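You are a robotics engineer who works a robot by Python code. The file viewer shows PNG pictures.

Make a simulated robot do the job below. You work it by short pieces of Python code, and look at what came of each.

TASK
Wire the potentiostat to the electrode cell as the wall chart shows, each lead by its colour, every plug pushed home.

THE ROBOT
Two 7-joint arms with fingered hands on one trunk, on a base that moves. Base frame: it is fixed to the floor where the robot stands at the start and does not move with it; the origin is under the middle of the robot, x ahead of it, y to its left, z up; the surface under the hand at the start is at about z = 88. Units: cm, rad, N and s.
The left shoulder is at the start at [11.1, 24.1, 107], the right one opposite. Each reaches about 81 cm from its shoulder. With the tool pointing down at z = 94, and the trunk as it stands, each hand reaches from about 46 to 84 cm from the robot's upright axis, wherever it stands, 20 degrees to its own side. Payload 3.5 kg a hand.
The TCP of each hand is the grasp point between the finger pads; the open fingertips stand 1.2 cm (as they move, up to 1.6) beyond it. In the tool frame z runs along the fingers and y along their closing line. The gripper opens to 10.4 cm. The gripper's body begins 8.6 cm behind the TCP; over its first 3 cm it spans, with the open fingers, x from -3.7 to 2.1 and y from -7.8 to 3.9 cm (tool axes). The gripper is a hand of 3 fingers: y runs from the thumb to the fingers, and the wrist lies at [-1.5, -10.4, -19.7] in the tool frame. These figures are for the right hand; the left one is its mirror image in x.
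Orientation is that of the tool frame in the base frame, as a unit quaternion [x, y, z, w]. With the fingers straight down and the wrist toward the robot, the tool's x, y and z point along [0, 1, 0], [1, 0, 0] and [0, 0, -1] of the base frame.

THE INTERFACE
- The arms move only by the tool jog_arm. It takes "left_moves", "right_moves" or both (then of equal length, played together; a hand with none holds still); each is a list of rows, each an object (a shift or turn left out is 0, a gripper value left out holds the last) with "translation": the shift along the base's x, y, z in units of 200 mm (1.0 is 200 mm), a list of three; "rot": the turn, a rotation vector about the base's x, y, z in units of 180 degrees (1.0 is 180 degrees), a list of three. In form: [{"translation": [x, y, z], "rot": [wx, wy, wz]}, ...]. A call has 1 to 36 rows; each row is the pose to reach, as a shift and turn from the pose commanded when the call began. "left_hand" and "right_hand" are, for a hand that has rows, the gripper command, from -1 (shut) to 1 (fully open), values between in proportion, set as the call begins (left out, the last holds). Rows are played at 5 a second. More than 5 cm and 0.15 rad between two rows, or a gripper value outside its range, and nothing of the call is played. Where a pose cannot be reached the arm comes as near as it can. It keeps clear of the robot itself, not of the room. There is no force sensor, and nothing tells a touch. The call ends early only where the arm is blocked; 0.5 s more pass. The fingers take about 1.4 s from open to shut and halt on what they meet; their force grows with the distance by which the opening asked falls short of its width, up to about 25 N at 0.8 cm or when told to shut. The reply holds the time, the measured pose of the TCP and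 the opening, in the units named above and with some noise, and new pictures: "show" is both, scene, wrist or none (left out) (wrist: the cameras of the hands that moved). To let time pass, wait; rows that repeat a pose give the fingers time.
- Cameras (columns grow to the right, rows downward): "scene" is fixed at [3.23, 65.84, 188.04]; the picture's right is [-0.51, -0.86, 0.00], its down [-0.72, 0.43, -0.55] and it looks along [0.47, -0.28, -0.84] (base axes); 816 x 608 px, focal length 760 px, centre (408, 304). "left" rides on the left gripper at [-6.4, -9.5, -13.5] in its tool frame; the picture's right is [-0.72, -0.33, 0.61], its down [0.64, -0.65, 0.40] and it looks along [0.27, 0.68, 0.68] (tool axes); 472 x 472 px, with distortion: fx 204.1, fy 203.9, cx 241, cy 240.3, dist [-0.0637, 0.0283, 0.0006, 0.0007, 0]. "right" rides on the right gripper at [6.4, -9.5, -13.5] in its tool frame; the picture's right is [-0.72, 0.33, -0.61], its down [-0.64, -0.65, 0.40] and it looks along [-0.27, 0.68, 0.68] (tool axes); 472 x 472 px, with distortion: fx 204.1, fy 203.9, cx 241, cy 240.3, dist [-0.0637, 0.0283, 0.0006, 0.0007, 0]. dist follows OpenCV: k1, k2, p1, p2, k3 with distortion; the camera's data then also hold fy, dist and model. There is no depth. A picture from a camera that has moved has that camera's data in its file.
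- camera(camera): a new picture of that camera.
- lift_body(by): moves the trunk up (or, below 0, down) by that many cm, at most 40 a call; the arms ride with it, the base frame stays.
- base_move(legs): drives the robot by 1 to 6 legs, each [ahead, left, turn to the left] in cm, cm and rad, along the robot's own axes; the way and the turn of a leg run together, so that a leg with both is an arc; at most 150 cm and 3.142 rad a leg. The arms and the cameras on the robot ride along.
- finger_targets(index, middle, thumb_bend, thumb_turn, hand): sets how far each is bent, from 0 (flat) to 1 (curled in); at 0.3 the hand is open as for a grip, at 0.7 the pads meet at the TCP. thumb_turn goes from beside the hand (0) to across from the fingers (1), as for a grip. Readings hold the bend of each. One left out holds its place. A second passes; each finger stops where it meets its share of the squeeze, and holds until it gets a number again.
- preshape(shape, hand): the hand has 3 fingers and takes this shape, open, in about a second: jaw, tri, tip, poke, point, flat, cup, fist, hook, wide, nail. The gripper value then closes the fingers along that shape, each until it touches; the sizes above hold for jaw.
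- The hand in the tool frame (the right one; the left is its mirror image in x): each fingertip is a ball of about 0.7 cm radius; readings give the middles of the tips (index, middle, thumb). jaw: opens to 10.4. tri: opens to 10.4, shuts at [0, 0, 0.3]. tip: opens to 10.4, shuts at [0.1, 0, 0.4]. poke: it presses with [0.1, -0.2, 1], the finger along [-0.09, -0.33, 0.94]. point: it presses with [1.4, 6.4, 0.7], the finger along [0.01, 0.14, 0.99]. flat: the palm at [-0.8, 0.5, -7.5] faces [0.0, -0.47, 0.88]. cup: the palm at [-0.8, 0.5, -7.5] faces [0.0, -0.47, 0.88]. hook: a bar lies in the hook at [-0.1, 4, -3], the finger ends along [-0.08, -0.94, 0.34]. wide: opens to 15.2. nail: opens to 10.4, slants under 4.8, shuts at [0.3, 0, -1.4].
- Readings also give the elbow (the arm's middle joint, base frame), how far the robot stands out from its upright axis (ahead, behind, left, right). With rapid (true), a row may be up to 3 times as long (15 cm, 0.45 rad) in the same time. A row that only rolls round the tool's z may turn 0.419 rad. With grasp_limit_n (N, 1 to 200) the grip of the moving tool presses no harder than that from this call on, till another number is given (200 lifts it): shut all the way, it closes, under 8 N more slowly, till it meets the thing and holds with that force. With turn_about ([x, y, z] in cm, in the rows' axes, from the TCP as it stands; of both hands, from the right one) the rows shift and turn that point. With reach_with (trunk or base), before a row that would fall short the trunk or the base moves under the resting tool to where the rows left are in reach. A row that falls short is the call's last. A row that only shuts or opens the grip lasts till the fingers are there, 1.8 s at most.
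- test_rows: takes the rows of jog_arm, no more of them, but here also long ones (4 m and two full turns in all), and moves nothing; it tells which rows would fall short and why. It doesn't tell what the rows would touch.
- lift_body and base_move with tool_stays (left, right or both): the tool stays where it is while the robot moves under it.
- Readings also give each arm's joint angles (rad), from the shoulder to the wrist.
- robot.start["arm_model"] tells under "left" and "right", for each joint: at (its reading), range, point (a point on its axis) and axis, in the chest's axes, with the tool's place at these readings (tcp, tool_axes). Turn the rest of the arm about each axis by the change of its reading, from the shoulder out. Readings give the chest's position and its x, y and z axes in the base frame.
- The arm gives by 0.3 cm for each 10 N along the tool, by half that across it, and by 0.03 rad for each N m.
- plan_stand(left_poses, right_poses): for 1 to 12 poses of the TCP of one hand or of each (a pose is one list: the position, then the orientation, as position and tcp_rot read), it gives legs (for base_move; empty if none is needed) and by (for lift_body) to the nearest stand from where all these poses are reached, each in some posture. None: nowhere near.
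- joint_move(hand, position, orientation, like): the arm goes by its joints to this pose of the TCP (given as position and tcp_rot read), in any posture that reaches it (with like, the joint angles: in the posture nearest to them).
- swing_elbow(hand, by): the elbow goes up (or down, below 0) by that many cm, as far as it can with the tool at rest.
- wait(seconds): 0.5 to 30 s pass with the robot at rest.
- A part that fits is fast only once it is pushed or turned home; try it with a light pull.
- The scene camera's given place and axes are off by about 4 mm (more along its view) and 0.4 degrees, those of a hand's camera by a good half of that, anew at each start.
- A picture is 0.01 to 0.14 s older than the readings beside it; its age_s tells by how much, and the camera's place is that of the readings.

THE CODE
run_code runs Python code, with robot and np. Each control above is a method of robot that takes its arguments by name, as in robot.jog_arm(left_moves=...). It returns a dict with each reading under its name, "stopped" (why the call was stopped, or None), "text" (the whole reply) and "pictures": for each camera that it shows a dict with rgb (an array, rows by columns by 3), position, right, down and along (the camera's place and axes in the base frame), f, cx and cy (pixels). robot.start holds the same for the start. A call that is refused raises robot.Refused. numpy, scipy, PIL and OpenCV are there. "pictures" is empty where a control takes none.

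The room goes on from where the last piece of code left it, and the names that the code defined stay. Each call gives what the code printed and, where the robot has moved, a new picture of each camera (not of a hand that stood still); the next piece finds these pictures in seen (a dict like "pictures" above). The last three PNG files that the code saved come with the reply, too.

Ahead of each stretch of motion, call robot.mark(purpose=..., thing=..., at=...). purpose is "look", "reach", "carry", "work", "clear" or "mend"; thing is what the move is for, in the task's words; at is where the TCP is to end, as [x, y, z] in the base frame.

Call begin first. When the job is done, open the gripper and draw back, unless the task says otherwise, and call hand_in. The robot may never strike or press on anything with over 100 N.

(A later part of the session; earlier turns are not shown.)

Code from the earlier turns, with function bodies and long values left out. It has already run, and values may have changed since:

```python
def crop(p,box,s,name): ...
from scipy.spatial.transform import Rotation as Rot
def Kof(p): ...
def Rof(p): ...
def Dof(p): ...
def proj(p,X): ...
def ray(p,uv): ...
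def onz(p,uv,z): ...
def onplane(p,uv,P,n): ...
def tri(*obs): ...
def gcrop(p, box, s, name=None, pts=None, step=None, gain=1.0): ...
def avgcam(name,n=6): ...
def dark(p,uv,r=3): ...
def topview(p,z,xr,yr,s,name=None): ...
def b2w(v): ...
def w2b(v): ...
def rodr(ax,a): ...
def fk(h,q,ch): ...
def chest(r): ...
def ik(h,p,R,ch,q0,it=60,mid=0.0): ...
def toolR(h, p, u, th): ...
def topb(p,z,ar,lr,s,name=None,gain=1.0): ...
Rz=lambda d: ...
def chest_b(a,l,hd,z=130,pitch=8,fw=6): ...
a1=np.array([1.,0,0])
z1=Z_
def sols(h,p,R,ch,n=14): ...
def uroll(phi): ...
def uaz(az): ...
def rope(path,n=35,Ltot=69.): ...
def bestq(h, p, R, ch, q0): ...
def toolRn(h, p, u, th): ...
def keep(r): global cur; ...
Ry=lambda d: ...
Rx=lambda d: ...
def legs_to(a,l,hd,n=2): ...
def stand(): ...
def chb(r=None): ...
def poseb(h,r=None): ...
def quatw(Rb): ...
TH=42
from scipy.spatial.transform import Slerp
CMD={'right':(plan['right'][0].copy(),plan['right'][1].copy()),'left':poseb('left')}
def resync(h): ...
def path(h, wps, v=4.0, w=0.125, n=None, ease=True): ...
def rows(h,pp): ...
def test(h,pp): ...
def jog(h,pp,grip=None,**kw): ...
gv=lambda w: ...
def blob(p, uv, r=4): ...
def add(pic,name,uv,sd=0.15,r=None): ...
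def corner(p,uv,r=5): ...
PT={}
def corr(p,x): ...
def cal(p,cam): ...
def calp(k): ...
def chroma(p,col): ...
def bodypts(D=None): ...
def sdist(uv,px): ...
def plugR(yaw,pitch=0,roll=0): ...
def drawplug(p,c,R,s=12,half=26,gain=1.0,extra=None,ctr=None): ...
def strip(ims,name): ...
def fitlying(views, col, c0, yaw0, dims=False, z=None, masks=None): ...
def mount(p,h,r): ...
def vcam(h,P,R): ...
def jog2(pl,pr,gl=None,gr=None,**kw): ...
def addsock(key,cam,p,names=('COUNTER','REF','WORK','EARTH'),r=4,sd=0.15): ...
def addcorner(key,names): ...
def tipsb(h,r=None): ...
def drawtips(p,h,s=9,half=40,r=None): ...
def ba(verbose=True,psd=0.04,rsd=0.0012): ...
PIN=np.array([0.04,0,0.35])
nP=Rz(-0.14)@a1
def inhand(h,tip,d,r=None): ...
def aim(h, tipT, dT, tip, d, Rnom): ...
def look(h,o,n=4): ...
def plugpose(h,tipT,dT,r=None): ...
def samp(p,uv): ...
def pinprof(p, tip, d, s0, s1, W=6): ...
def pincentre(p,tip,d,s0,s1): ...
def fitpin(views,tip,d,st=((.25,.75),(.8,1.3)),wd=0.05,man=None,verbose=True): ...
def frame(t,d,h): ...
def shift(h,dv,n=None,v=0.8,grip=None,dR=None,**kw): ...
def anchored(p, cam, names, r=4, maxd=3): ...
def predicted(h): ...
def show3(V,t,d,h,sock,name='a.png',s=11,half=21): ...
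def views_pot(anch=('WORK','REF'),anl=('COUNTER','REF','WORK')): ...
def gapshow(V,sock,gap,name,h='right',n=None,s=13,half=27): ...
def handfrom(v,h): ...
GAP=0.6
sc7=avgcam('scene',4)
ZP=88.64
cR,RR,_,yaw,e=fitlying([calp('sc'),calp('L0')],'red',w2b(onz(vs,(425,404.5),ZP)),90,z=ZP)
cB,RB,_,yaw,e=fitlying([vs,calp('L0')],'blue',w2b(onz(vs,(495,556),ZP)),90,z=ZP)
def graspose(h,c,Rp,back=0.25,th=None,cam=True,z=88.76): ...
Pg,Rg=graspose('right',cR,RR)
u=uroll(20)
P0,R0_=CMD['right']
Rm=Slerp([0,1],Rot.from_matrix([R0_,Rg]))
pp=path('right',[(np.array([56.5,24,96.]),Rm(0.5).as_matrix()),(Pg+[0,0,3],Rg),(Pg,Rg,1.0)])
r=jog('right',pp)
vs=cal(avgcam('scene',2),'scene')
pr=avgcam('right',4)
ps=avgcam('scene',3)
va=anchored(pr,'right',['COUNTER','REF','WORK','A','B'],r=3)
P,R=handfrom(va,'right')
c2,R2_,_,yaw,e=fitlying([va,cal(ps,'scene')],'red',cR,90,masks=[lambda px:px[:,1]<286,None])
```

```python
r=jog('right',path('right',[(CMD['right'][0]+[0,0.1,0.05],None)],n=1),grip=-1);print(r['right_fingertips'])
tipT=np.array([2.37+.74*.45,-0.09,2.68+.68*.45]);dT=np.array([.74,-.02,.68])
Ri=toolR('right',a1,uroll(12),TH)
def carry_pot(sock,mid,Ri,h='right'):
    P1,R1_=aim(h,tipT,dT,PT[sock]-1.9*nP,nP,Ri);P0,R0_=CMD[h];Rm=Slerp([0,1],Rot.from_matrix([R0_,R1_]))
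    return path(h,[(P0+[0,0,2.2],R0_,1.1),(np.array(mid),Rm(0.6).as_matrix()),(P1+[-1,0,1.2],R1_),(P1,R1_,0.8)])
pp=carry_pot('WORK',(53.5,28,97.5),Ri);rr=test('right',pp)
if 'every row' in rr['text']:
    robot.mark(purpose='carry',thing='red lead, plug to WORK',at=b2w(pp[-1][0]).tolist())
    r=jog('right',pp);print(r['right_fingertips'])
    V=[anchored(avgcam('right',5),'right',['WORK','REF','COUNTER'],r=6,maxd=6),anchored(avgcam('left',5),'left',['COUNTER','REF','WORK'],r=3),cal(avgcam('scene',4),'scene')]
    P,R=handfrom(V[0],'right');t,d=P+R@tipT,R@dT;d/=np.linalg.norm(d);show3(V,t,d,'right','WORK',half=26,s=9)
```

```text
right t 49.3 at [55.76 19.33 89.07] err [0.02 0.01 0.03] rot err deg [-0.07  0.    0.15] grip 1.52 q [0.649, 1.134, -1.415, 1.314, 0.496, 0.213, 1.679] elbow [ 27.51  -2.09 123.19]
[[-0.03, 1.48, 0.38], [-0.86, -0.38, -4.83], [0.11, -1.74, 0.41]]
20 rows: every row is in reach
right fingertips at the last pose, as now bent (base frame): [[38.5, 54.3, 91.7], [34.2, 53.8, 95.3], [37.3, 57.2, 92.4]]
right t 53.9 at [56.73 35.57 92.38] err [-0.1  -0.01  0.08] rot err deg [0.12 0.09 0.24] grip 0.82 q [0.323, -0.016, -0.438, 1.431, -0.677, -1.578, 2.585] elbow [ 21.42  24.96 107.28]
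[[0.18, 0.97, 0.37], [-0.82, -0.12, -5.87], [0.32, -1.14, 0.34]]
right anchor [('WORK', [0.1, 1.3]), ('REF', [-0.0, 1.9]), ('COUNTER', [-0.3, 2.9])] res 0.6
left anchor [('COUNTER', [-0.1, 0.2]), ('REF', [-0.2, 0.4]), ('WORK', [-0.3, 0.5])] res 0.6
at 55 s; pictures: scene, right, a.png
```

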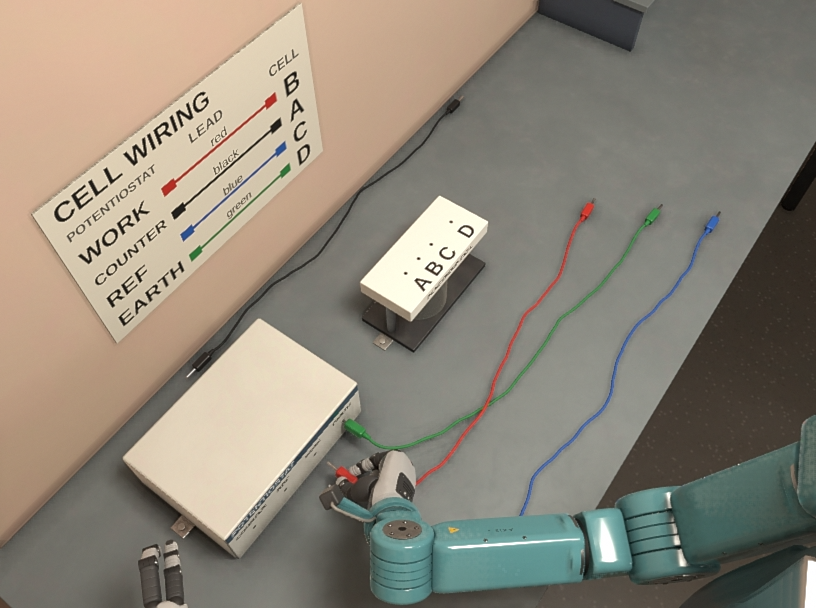

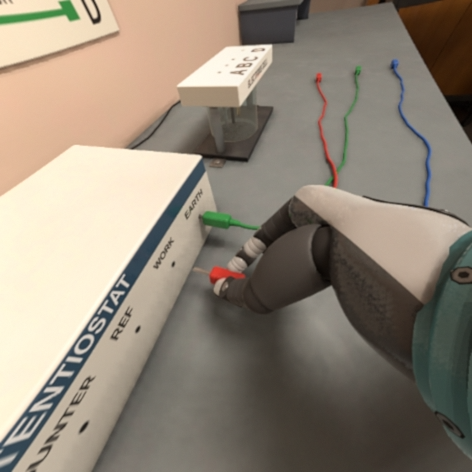

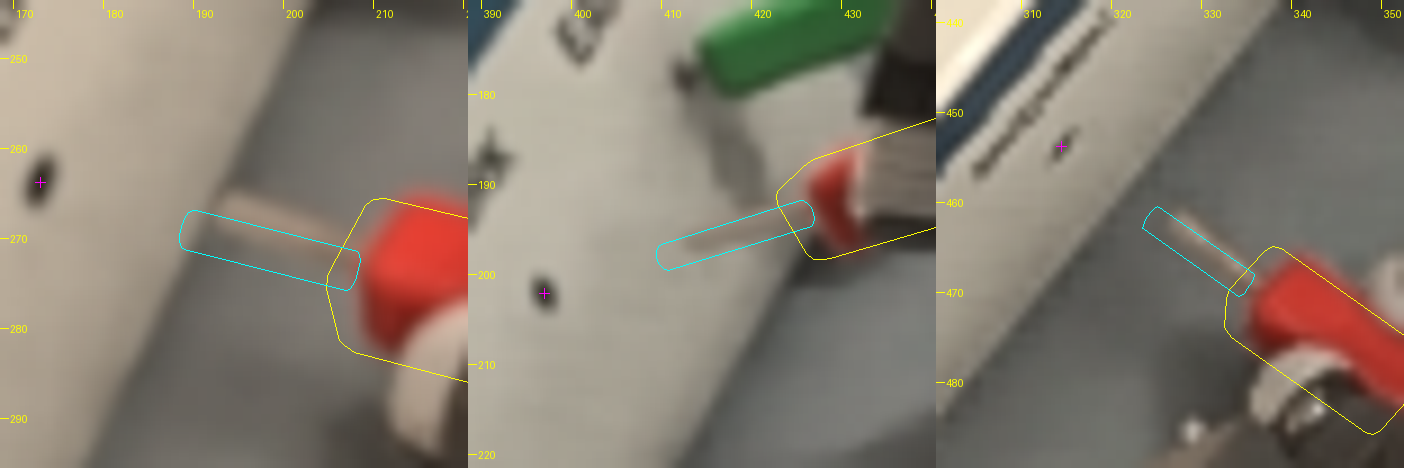

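```python
def measure(V,uvs,d,sock,h,st=((.25,.75),(.8,1.3)),wd=0.04,sds=None):
    ob=[(v,u) for v,u in zip(V,uvs) if u is not None];t,e=tri(*ob);t=w2b(t);print('clicked',t,e)
    for it in range(2): t,d=fitpin(V,t,d,st=st,wd=wd,man=[(i,u,.7) for i,u in enumerate(uvs) if u is not None],verbose=it==1)
    print('to socket',PT[sock]-t);show3(V,t,d,h,sock);return t,d
t,d=measure(V,[(192.5,266.6),(412.8,196.9),(326.3,461.7)],d,'WORK','right')
```

```text
clicked [60.77 35.53 91.92] [0.08 0.02 0.07]
 view 0 s 0.25 off 0.45 amp 54 res 2.9
 view 0 s 0.8 off 0.25 amp 54 res 2.9
 view 1 s 0.25 off -0.10 amp 21 res 1.8
 view 1 s 0.8 off -0.10 amp 29 res 2.0
 view 2 s 0.25 off -0.40 amp 52 res 3.3
 view 2 s 0.8 off -0.55 amp 56 res 3.3
tip [60.75 35.5  91.97] dir [ 1.   -0.04  0.  ] res [-2.07 -1.43  0.49  0.46  1.96  2.5 ]
to socket [ 1.99  0.15 -0.04]
at 55 s; pictures: a.png
```

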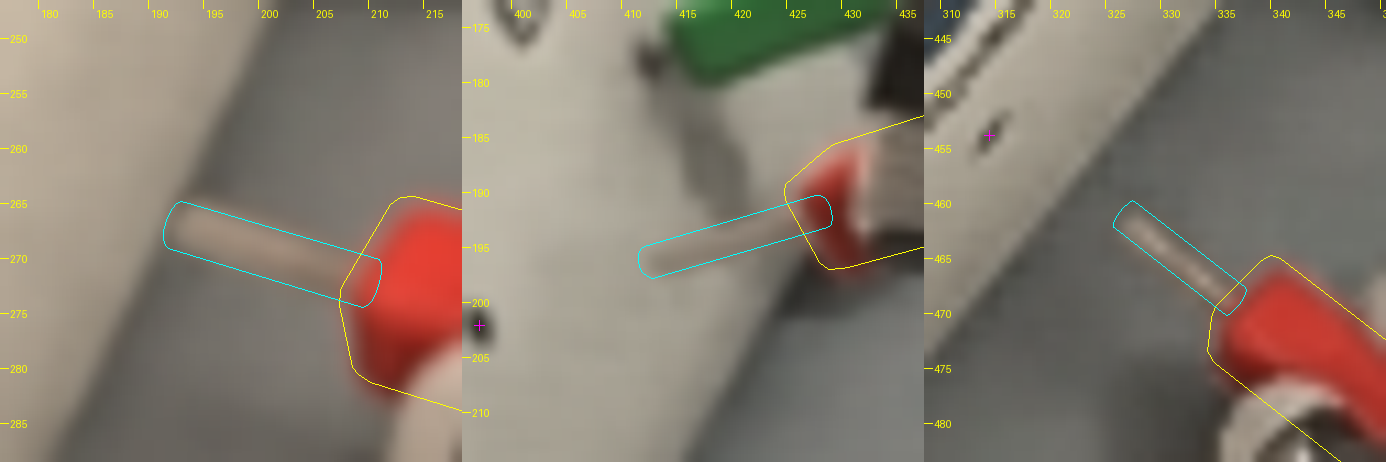

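```python
def setinhand(V0,h,t,d):
    global tipT,dT
    P,R=handfrom(V0,h);tipT,dT=(t-P)@R,d@R;print('in hand',tipT,dT)
def approach(V0,h,sock,n,out,rows_=3,turn=True):
    P,R=handfrom(V0,h)
    P1,R1_=aim(h,tipT,dT,PT[sock]-out*n,n,R) if turn else (PT[sock]-out*n-R@tipT,R)
    print('move',P1-P,np.degrees(Rot.from_matrix(R1_@R.T).as_rotvec()));return shift(h,P1-P,n=rows_,dR=R1_@R.T)
setinhand(V[0],'right',t,d)
robot.mark(purpose='work',thing='red lead, plug into WORK',at=b2w(CMD['right'][0]+[3.3,.1,0]).tolist())
r=approach(V[0],'right','WORK',nP,0.3)
V=[anchored(avgcam('right',4),'right',['REF','COUNTER'],r=6,maxd=6),anchored(avgcam('left',4),'left',['COUNTER','REF'],r=3),cal(avgcam('scene',3),'scene')]
P,R=handfrom(V[0],'right');t,d=P+R@tipT,R@dT;print('to socket',PT['WORK']-t,d);show3(V,t,d,'right','WORK',s=14,half=16)
```

```text
in hand [2.62 0.16 2.81] [0.74 0.02 0.67]
move [ 1.68  0.   -0.03] [0.   0.09 2.27]
right t 55.8 at [58.57 35.45 92.21] err [ 0.06 -0.13 -0.06] rot err deg [-0.05 -0.06 -0.2 ] grip 0.97 q [0.36, -0.005, -0.424, 1.381, -0.651, -1.527, 2.56] elbow [ 22.55  24.94 107.57]
right anchor [('REF', [-0.6, 0.9]), ('COUNTER', [-1.3, 1.8])] res 0.3
left anchor [('COUNTER', [-0.1, 0.2]), ('REF', [-0.2, 0.4])] res 0.6
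to socket [0.25 0.11 0.13] [ 1.   -0.01  0.  ]
at 56 s; pictures: scene, right, a.png
```

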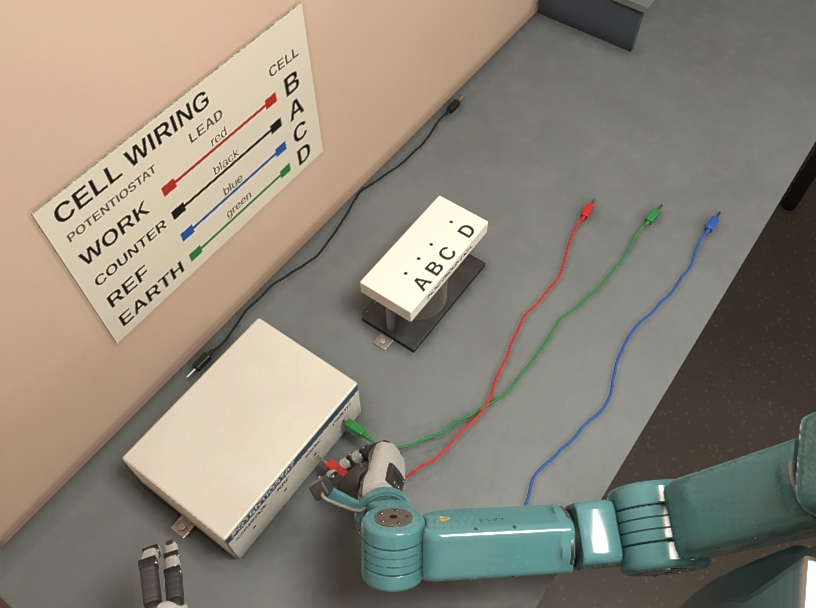

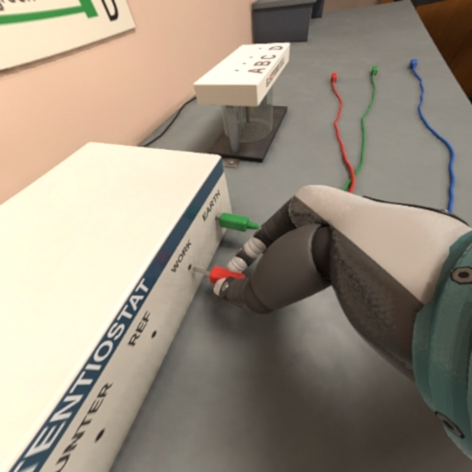

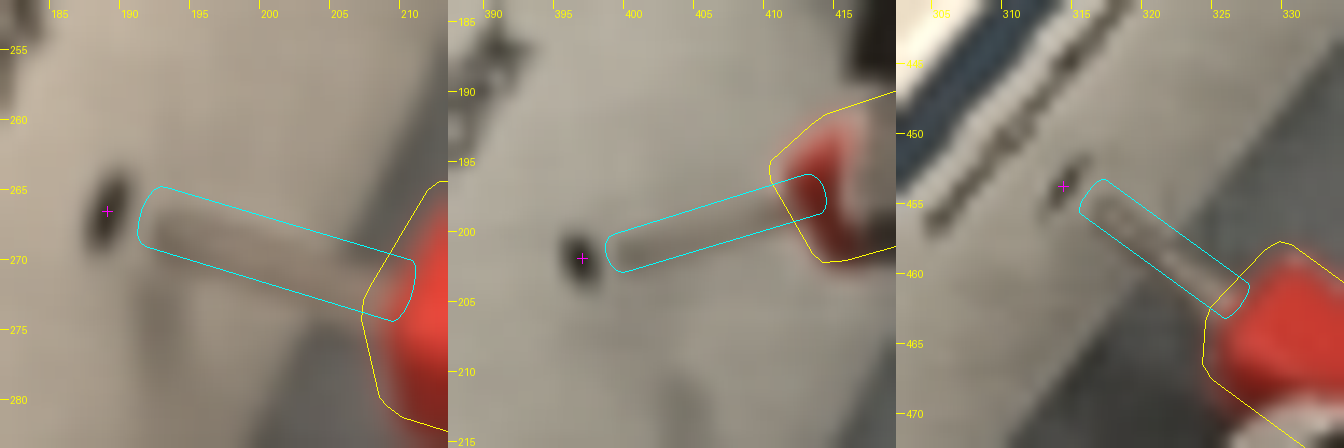

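```python
def push(h,lat,n,dist):
    P,R=CMD[h];P=P+np.array(lat);ss=[0.1,0.35,0.65,1.0,1.4,1.8];ss=[s for s in ss if s<dist-.15]+[dist]
    return jog(h,[(P+s*n,R) for s in ss])
r=push('right',[0,.05,.07],nP,2.3);print(r['right_fingertips'],w2b(r['chest position']))
V=views_pot(('REF','COUNTER'),('COUNTER','REF'));gapshow(V,'WORK',GAP,'a.png')
```

```text
right t 57.7 at [60.45 35.52 92.3 ] err [-0.37 -0.11 -0.04] rot err deg [-0.17  0.29 -0.38] grip 0.82 q [0.424, -0.017, -0.405, 1.288, -0.639, -1.496, 2.559] elbow [ 24.08  25.62 108.53]
[[0.14, 1.01, 0.28], [-0.82, -0.12, -5.87], [-0.03, -1.1, 0.22]] [  2.68  42.78 135.5 ]
right anchor [('REF', [-2.7, -0.2]), ('COUNTER', [-3.9, 0.3])] res 0.6
left anchor [('COUNTER', [0.9, 0.4]), ('REF', [0.7, 0.5])] res 0.7
at 58 s; pictures: scene, right, a.png
```

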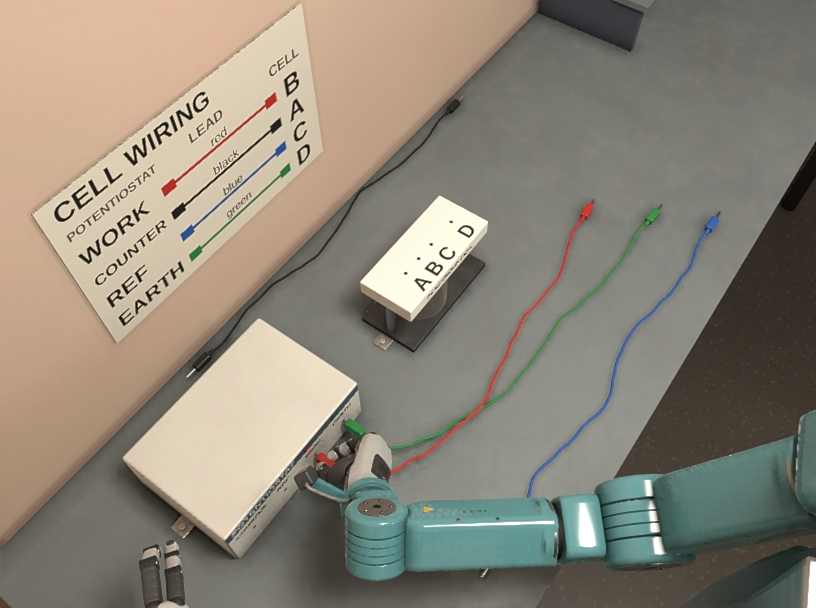

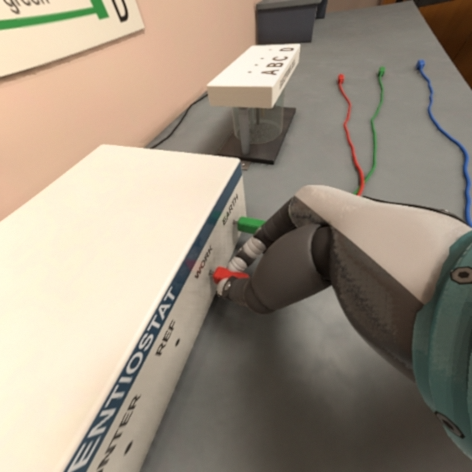

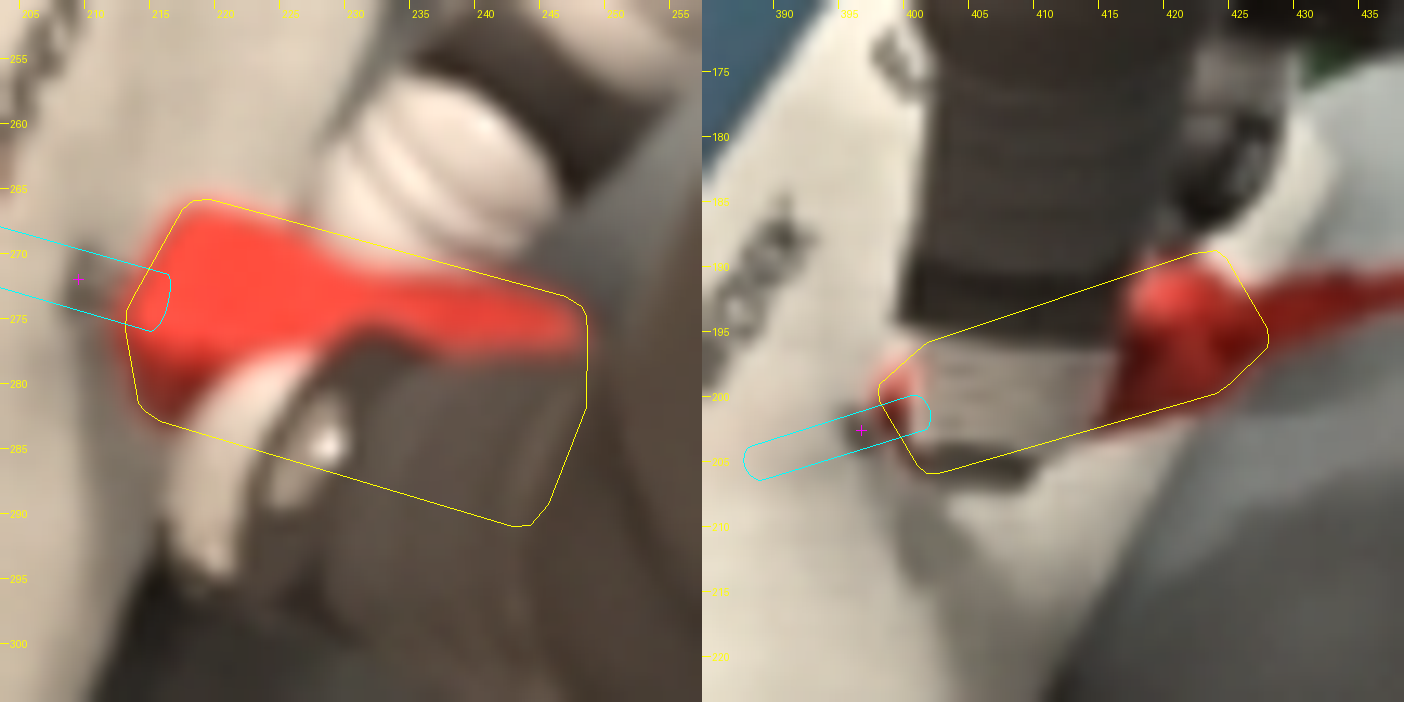

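```python
r=shift('right',-0.95*nP,n=3);print(r['right_fingertips'],w2b(r['chest position']))
V=views_pot(('REF','COUNTER'),('COUNTER','REF'));print(handfrom(V[0],'right')[0]);gapshow(V,'WORK',GAP,'a.png')
```

```text
right t 58.8 at [60.31 35.69 92.38] err [0.45 0.06 0.04] rot err deg [ 0.03 -0.19 -0.19] grip 0.7 q [0.412, 0.0, -0.429, 1.316, -0.627, -1.508, 2.573] elbow [ 24.09  25.01 108.12]
[[0.07, 0.85, 0.37], [-0.82, -0.12, -5.87], [0.21, -1.12, 0.36]] [  2.83  42.86 135.62]
right anchor [('REF', [-0.4, 1.2]), ('COUNTER', [-1.1, 2.7])] res 0.4
left anchor [('COUNTER', [0.6, -0.8]), ('REF', [0.4, -0.7])] res 0.5
[60.34 35.7  92.39]
at 59 s; pictures: scene, a.png
```

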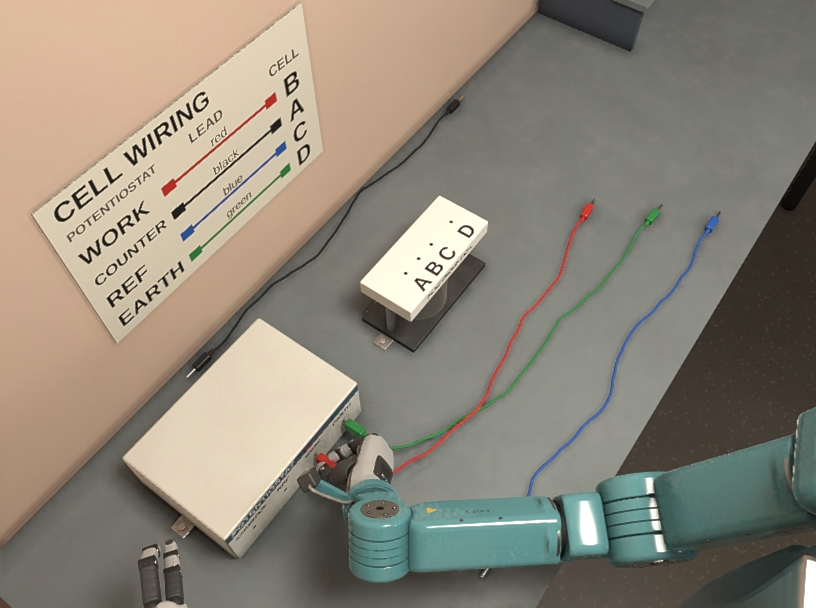

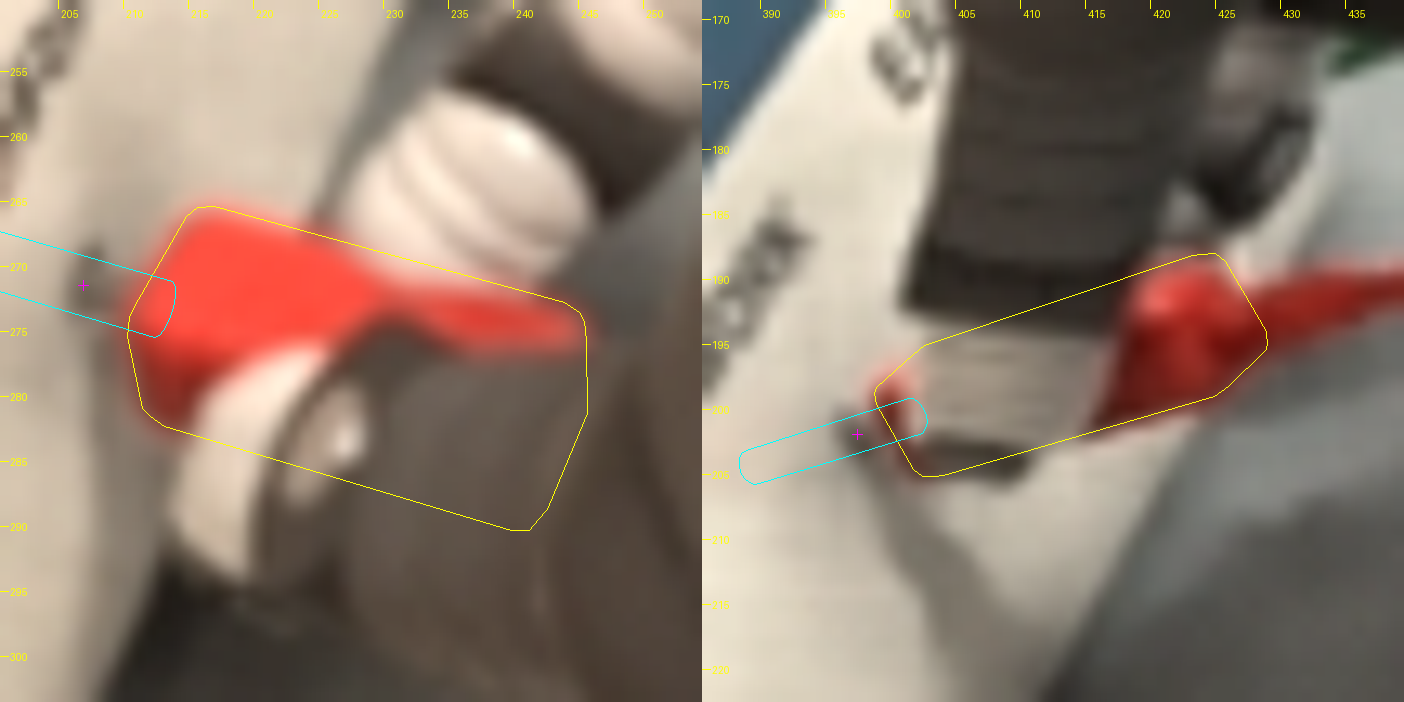

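```python
def release(h,n,u,thing,fwd=0.3,up=3.0,back=1.0,w=2.8):
    P0,R0_=CMD[h];P0=P0+fwd*n
    robot.mark(purpose='clear',thing=thing,at=b2w(P0-back*n+up*u).tolist())
    return jog(h,[(P0,R0_),(P0,R0_),(P0-.05*n+.2*u,R0_),(P0-.3*back*n+.4*up*u,R0_),(P0-back*n+up*u,R0_)],grip=gv(w))
r=release('right',nP,uroll(8),'red plug in WORK')
Pg,Rg=graspose('right',cB,RB,back=0.15,z=88.82)
P0,R0_=CMD['right'];Rm=Slerp([0,1],Rot.from_matrix([R0_,Rg]))
pp=path('right',[(np.array([48,33,97.]),Rm(0.55).as_matrix()),(Pg+[0,0,3],Rg),(Pg,Rg,1.0)]);rr=test('right',pp)
if 'every row' in rr['text']:
    robot.mark(purpose='reach',thing='blue lead, plug for the potentiostat',at=b2w(Pg).tolist())
    r=jog('right',pp);print(r['right_fingertips'],tipsb('right'))
    va=cal(avgcam('right',3),'right');vs=cal(avgcam('scene',2),'scene')
    strip([drawplug(va,cB,RB,s=8,half=40),drawplug(vs,cB,RB,s=10,half=32)],'a.png')
```

```text
right t 60.3 at [59.18 34.99 95.5 ] err [ 0.02 -0.23  0.19] rot err deg [ 0.    0.19 -0.18] grip 2.89 q [0.38, 0.014, -0.417, 1.475, -0.625, -1.606, 2.489] elbow [ 23.17  24.58 107.98]
18 rows: every row is in reach
right fingertips at the last pose, as now bent (base frame): [[22.2, 44.6, 88.8], [21.5, 39.6, 92.2], [18.2, 42.8, 88.8]]
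right t 64.3 at [36.27 31.61 89.24] err [0.15 0.04 0.19] rot err deg [0.08 0.14 0.16] grip 2.91 q [-0.34, 0.937, -0.604, 2.025, -0.445, -0.38, 2.082] elbow [ 13.11  -3.74 116.55]
[[0.1, 2.14, 0.39], [-0.93, -0.41, -4.71], [0.08, -2.24, 0.28]] [[38.42 31.92 89.01]
 [35.82 27.77 92.11]
 [34.03 31.88 89.09]]
at 64 s; pictures: scene, right, a.png
```

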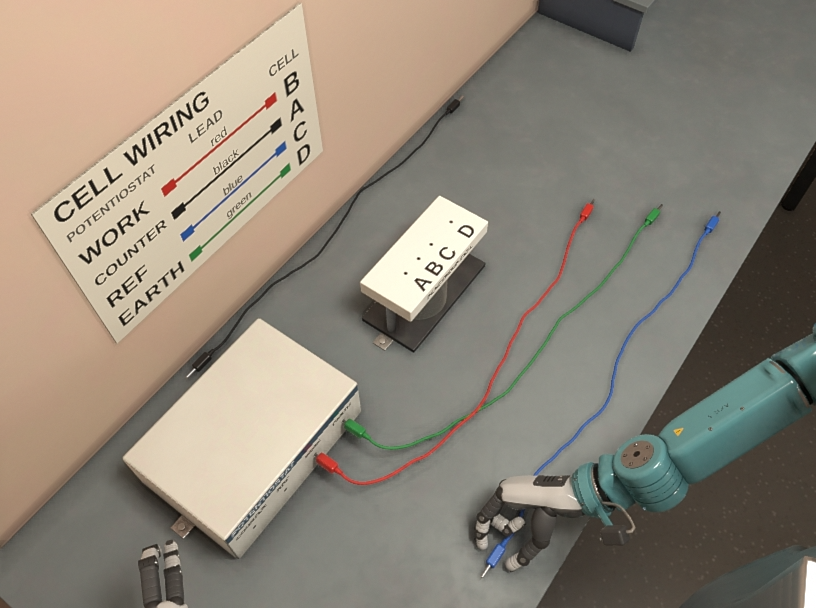

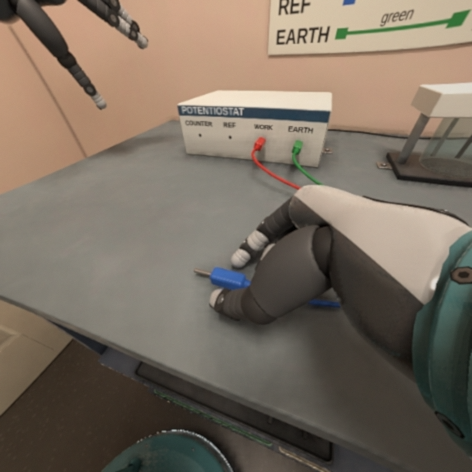

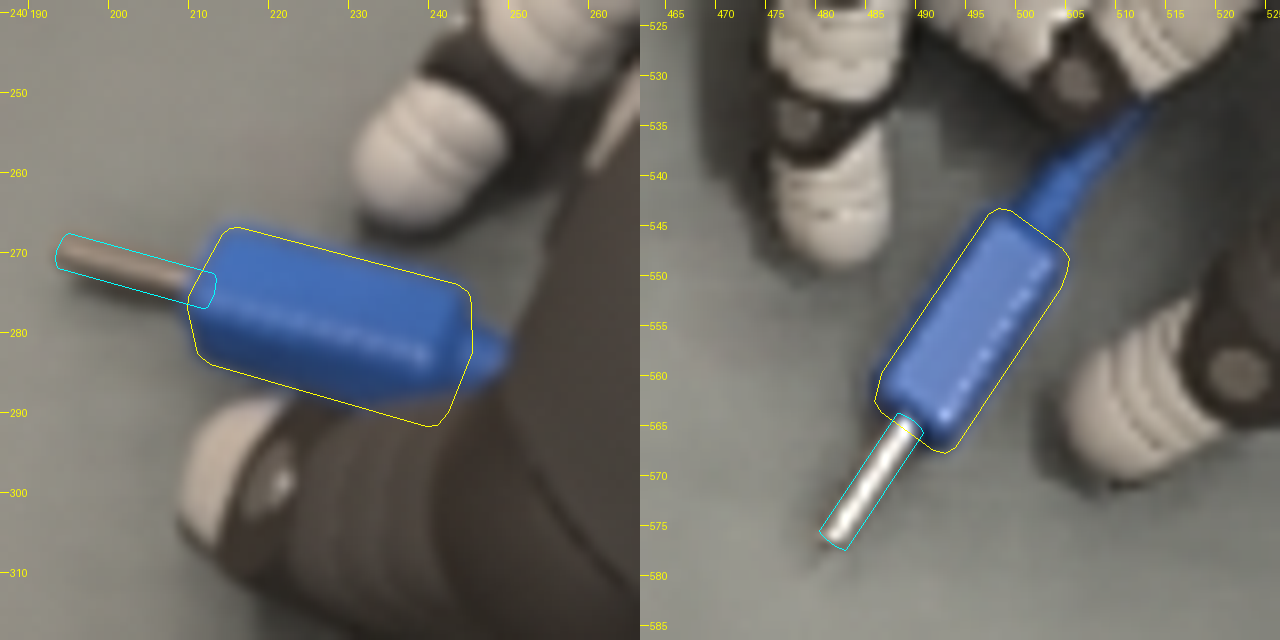

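```python
r=jog('right',[CMD['right']],grip=-1);print(r['right_fingertips'])
tipT=np.array([2.5,0.03,2.8]);dT=np.array([.74,0,.675])
Ri=toolR('right',a1,uroll(15),TH)
pp=carry_pot('REF',(47,38,96.5),Ri);rr=test('right',pp)
if 'every row' in rr['text']:
    robot.mark(purpose='carry',thing='blue lead, plug to REF',at=b2w(pp[-1][0]).tolist())
    r=jog('right',pp);print(r['right_fingertips'])
    V=[anchored(avgcam('right',5),'right',['REF','COUNTER'],r=6,maxd=6),anchored(avgcam('left',5),'left',['COUNTER','REF'],r=3),cal(avgcam('scene',4),'scene')]
    P,R=handfrom(V[0],'right');t,d=P+R@tipT,R@dT;d/=np.linalg.norm(d);show3(V,t,d,'right','REF',half=26,s=9)
```

```text
right t 65.0 at [36.42 31.61 89.24] err [0.29 0.04 0.19] rot err deg [ 0.07 -0.12  0.13] grip 1.35 q [-0.337, 0.935, -0.602, 2.023, -0.445, -0.379, 2.082] elbow [ 12.82  -3.44 116.34]
[[0.03, 1.55, 0.53], [-0.93, -0.41, -4.71], [0.07, -1.63, 0.34]]
20 rows: every row is in reach
right fingertips at the last pose, as now bent (base frame): [[36.3, 60.1, 91.6], [32.2, 59.2, 95.2], [35.2, 62.6, 92.6]]
right t 69.5 at [57.3  41.73 92.42] err [0.17 0.14 0.1 ] rot err deg [ 0.02 -0.4  -0.12] grip 0.49 q [0.475, -0.023, -0.644, 1.271, -0.525, -1.621, 2.773] elbow [ 24.78  26.65 109.1 ]
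[[0.12, 0.98, 0.48], [-0.87, -0.19, -5.98], [0.11, -1.15, 0.32]]
right anchor [('REF', [0.1, 0.3]), ('COUNTER', [-0.1, 0.6])] res 0.5
left anchor [('COUNTER', [-0.6, 0.1]), ('REF', [-0.7, 0.2])] res 0.5
at 70 s; pictures: scene, right, a.png
```

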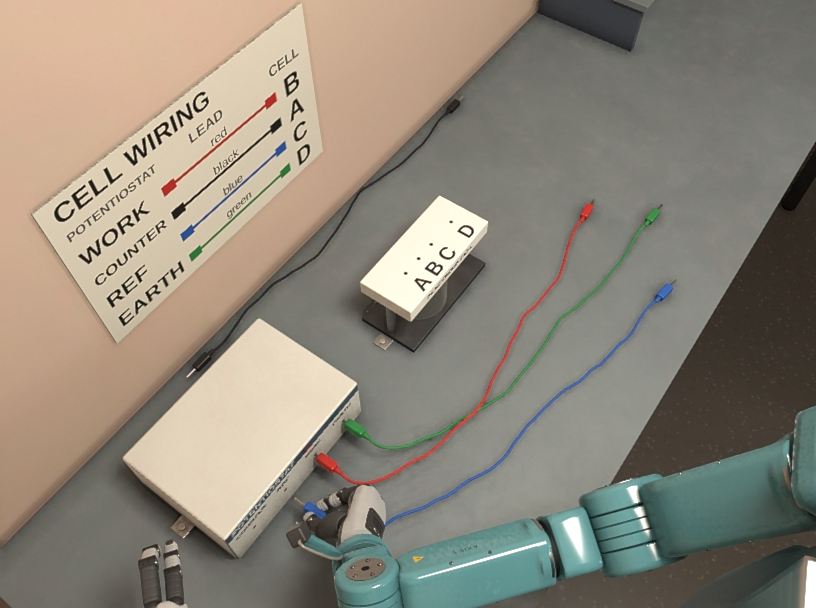

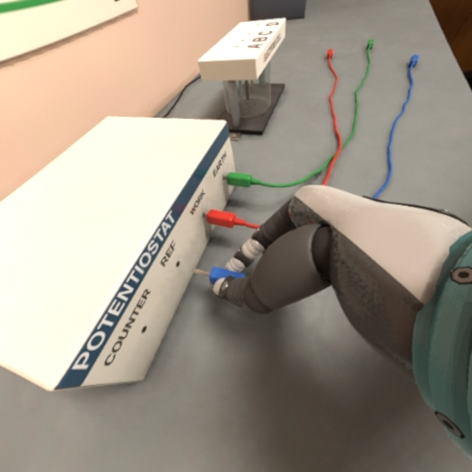

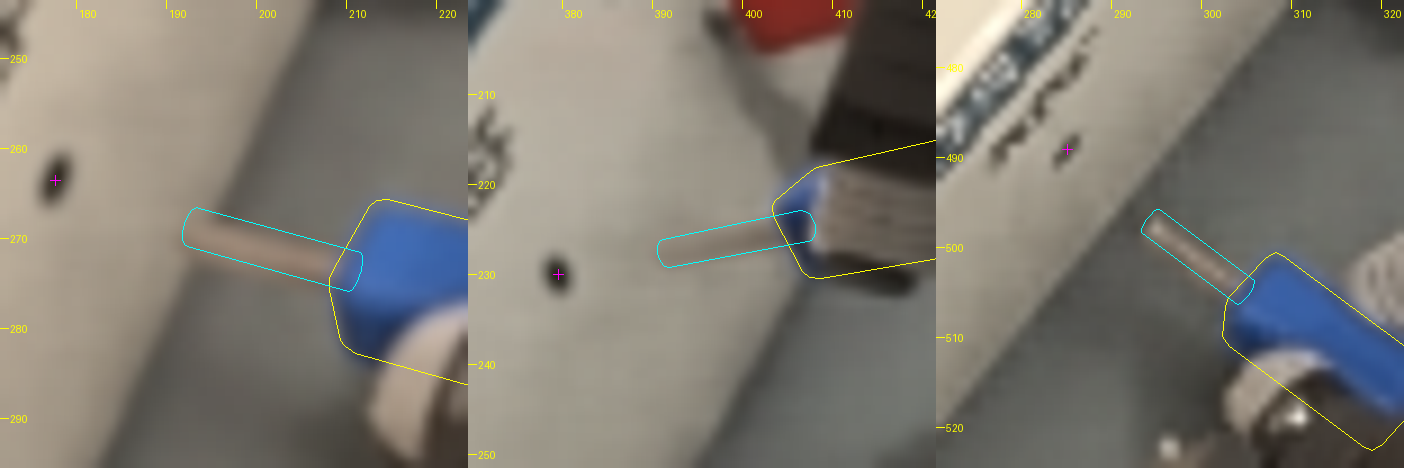

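```python
t,d=measure(V,[(193.2,269.2),(392.0,227.5),(294.6,497.4)],d,'REF','right')
setinhand(V[0],'right',t,d)
if np.linalg.norm((PT['REF']-t)[1:])<0.4:
    robot.mark(purpose='work',thing='blue lead, plug into REF',at=b2w(CMD['right'][0]+[3.0,0,0]).tolist())
    r=approach(V[0],'right','REF',nP,0.3)
    V=[anchored(avgcam('right',4),'right',['COUNTER'],r=6,maxd=6),anchored(avgcam('left',4),'left',['COUNTER'],r=3),cal(avgcam('scene',3),'scene')]
    P,R=handfrom(V[0],'right');t,d=P+R@tipT,R@dT;print('to socket',PT['REF']-t,d);show3(V,t,d,'right','REF',s=14,half=16,name='b.png')
```

```text
clicked [61.   41.79 92.02] [0.02 0.01 0.01]
 view 0 s 0.25 off -0.20 amp 55 res 2.9
 view 0 s 0.8 off -0.05 amp 59 res 3.3
 view 1 s 0.25 off 0.05 amp 15 res 1.1
 view 1 s 0.8 off -0.05 amp 19 res 1.5
 view 2 s 0.25 off 0.05 amp 51 res 3.1
 view 2 s 0.8 off 0.05 amp 54 res 3.4
tip [60.99 41.84 92.02] dir [ 1.   -0.    0.02] res [ 0.87 -0.   -0.23  0.09 -0.34 -0.4 ]
to socket [ 1.77 -0.19 -0.08]
in hand [ 2.45 -0.05  2.74] [ 0.75 -0.    0.66]
move [ 1.47 -0.18 -0.01] [ 0.    1.01 -0.06]
right t 71.3 at [58.54 41.4  92.24] err [-0.05 -0.01 -0.06] rot err deg [0.03 0.26 0.02] grip 0.49 q [0.515, -0.03, -0.616, 1.211, -0.496, -1.599, 2.747] elbow [ 25.97  27.09 109.87]
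right anchor [('COUNTER', [-0.5, 0.9])] res 0.2
left anchor [('COUNTER', [-0.6, 0.0])] res 0.3
to socket [ 0.45 -0.02  0.06] [ 1.   -0.   -0.01]
at 72 s; pictures: scene, right, a.png, b.png
```

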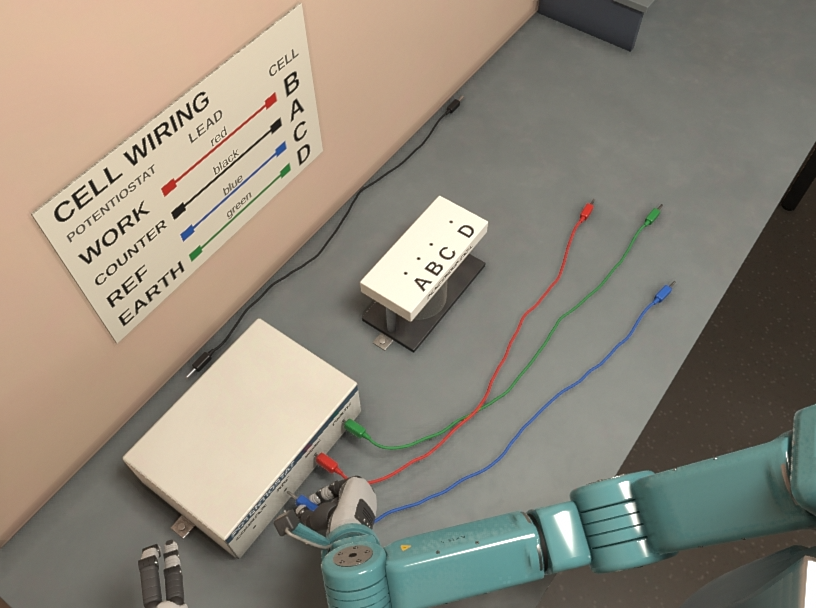

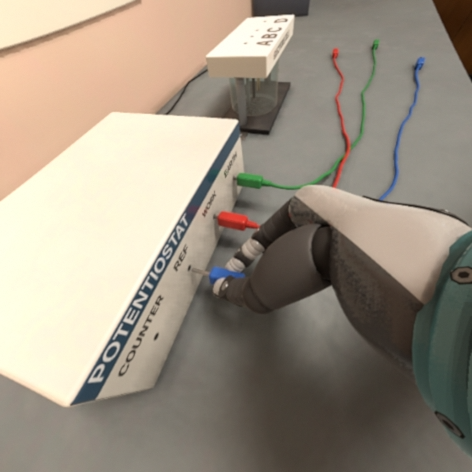

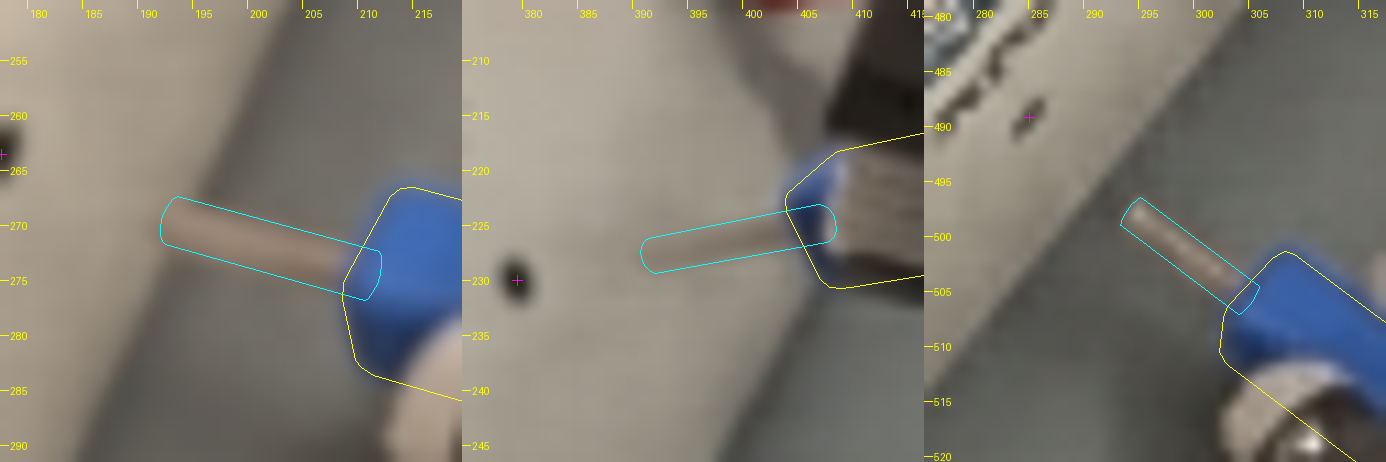

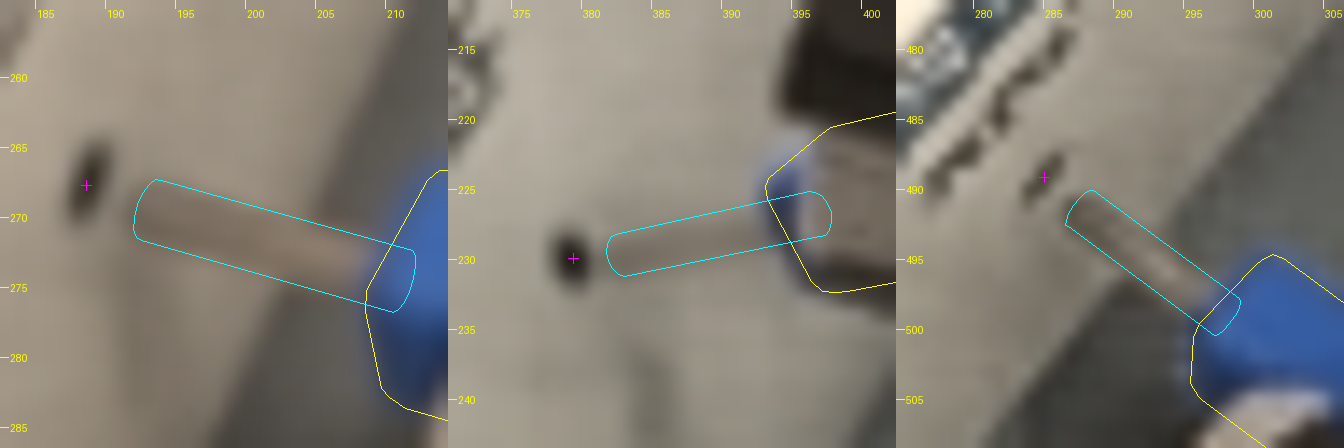

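```python
r=push('right',[0,-.02,.07],nP,2.45);print(r['right_fingertips'],w2b(r['chest position']))
V=views_pot(('COUNTER',),('COUNTER',));gapshow(V,'REF',GAP,'a.png')
P,R=handfrom(V[0],'right');depth=(P+R@tipT-PT['REF'])@nP;print('hand advance past the mouth',depth)
```

```text
right t 73.4 at [60.37 41.46 92.48] err [-0.68  0.07  0.11] rot err deg [-0.03  0.59  0.15] grip 0.5 q [0.585, -0.028, -0.627, 1.114, -0.447, -1.562, 2.759] elbow [ 27.58  27.84 111.03]
[[0.07, 0.85, 0.44], [-0.87, -0.19, -5.98], [0.0, -1.21, 0.25]] [  2.7   42.75 135.56]
right anchor [('COUNTER', [-0.1, 0.8])] res 0.2
left anchor [('COUNTER', [-0.2, 0.1])] res 0.1
hand advance past the mouth 1.4732250037100332
at 73 s; pictures: scene, right, a.png
```

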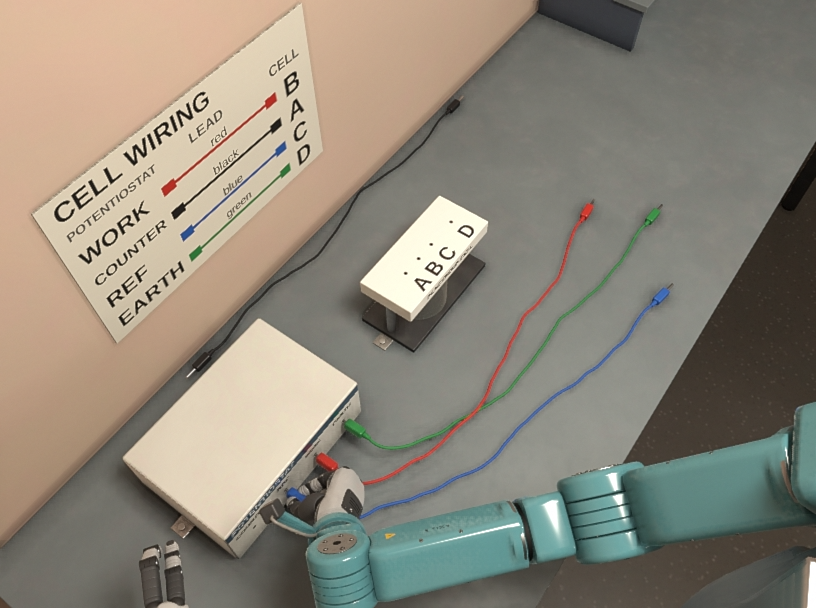

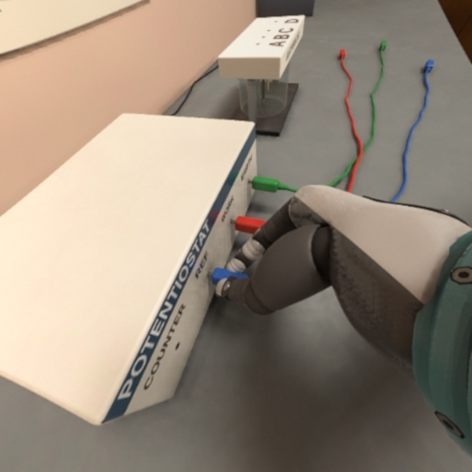

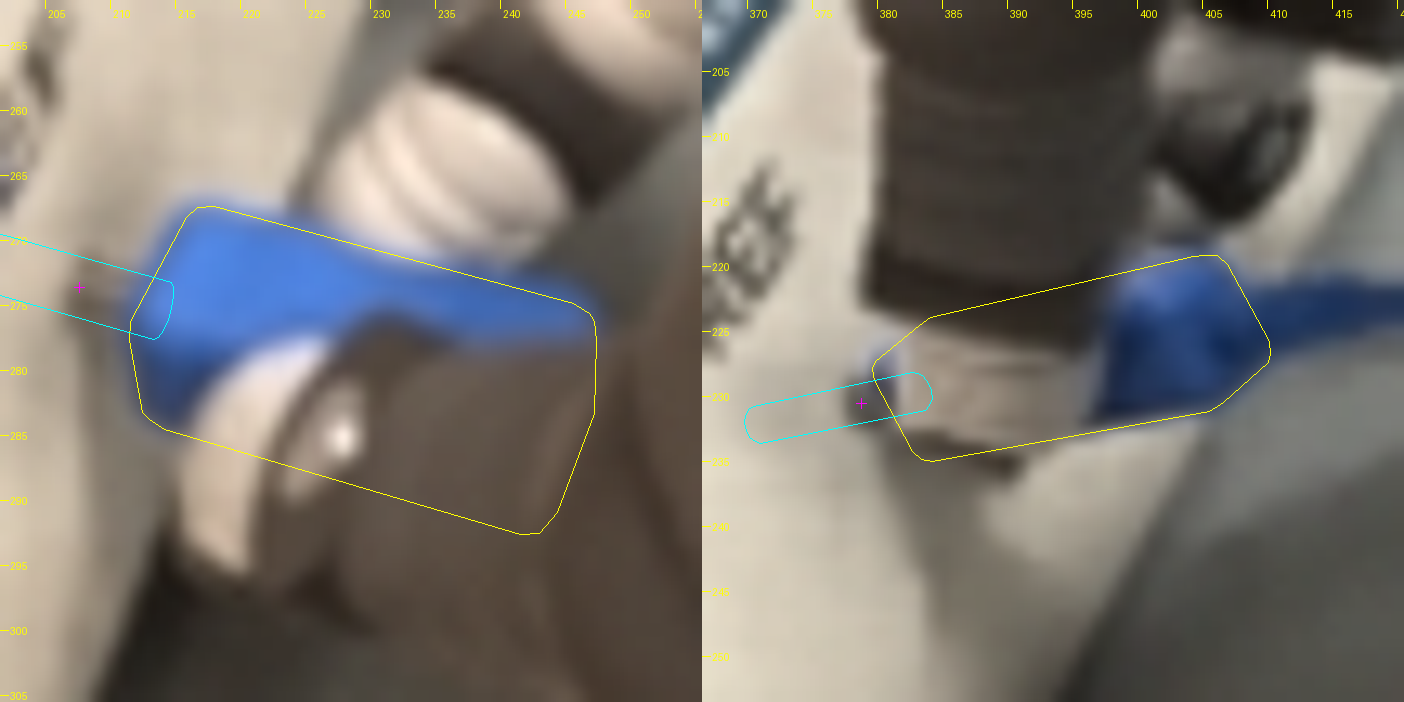

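```python
r=shift('right',-0.95*nP,n=3);print(r['right_fingertips'],w2b(r['chest position']))
V=views_pot(('COUNTER',),('COUNTER',));gapshow(V,'REF',GAP,'a.png')
P,R=handfrom(V[0],'right');depth=(P+R@tipT-PT['REF'])@nP;print('hand advance past the mouth',depth)
```

```text
right t 74.5 at [60.17 41.28 92.49] err [ 0.08 -0.1   0.12] rot err deg [0.16 0.15 0.32] grip 0.47 q [0.569, -0.023, -0.628, 1.145, -0.457, -1.571, 2.759] elbow [ 27.29  27.15 110.59]
[[0.12, 0.92, 0.52], [-0.87, -0.21, -5.97], [0.15, -1.22, 0.32]] [  2.82  42.8  135.56]
right anchor [('COUNTER', [-0.4, -0.7])] res 0.2
left anchor [('COUNTER', [-1.1, 0.3])] res 0.5
hand advance past the mouth 1.2245875397455563
at 75 s; pictures: scene, a.png
```

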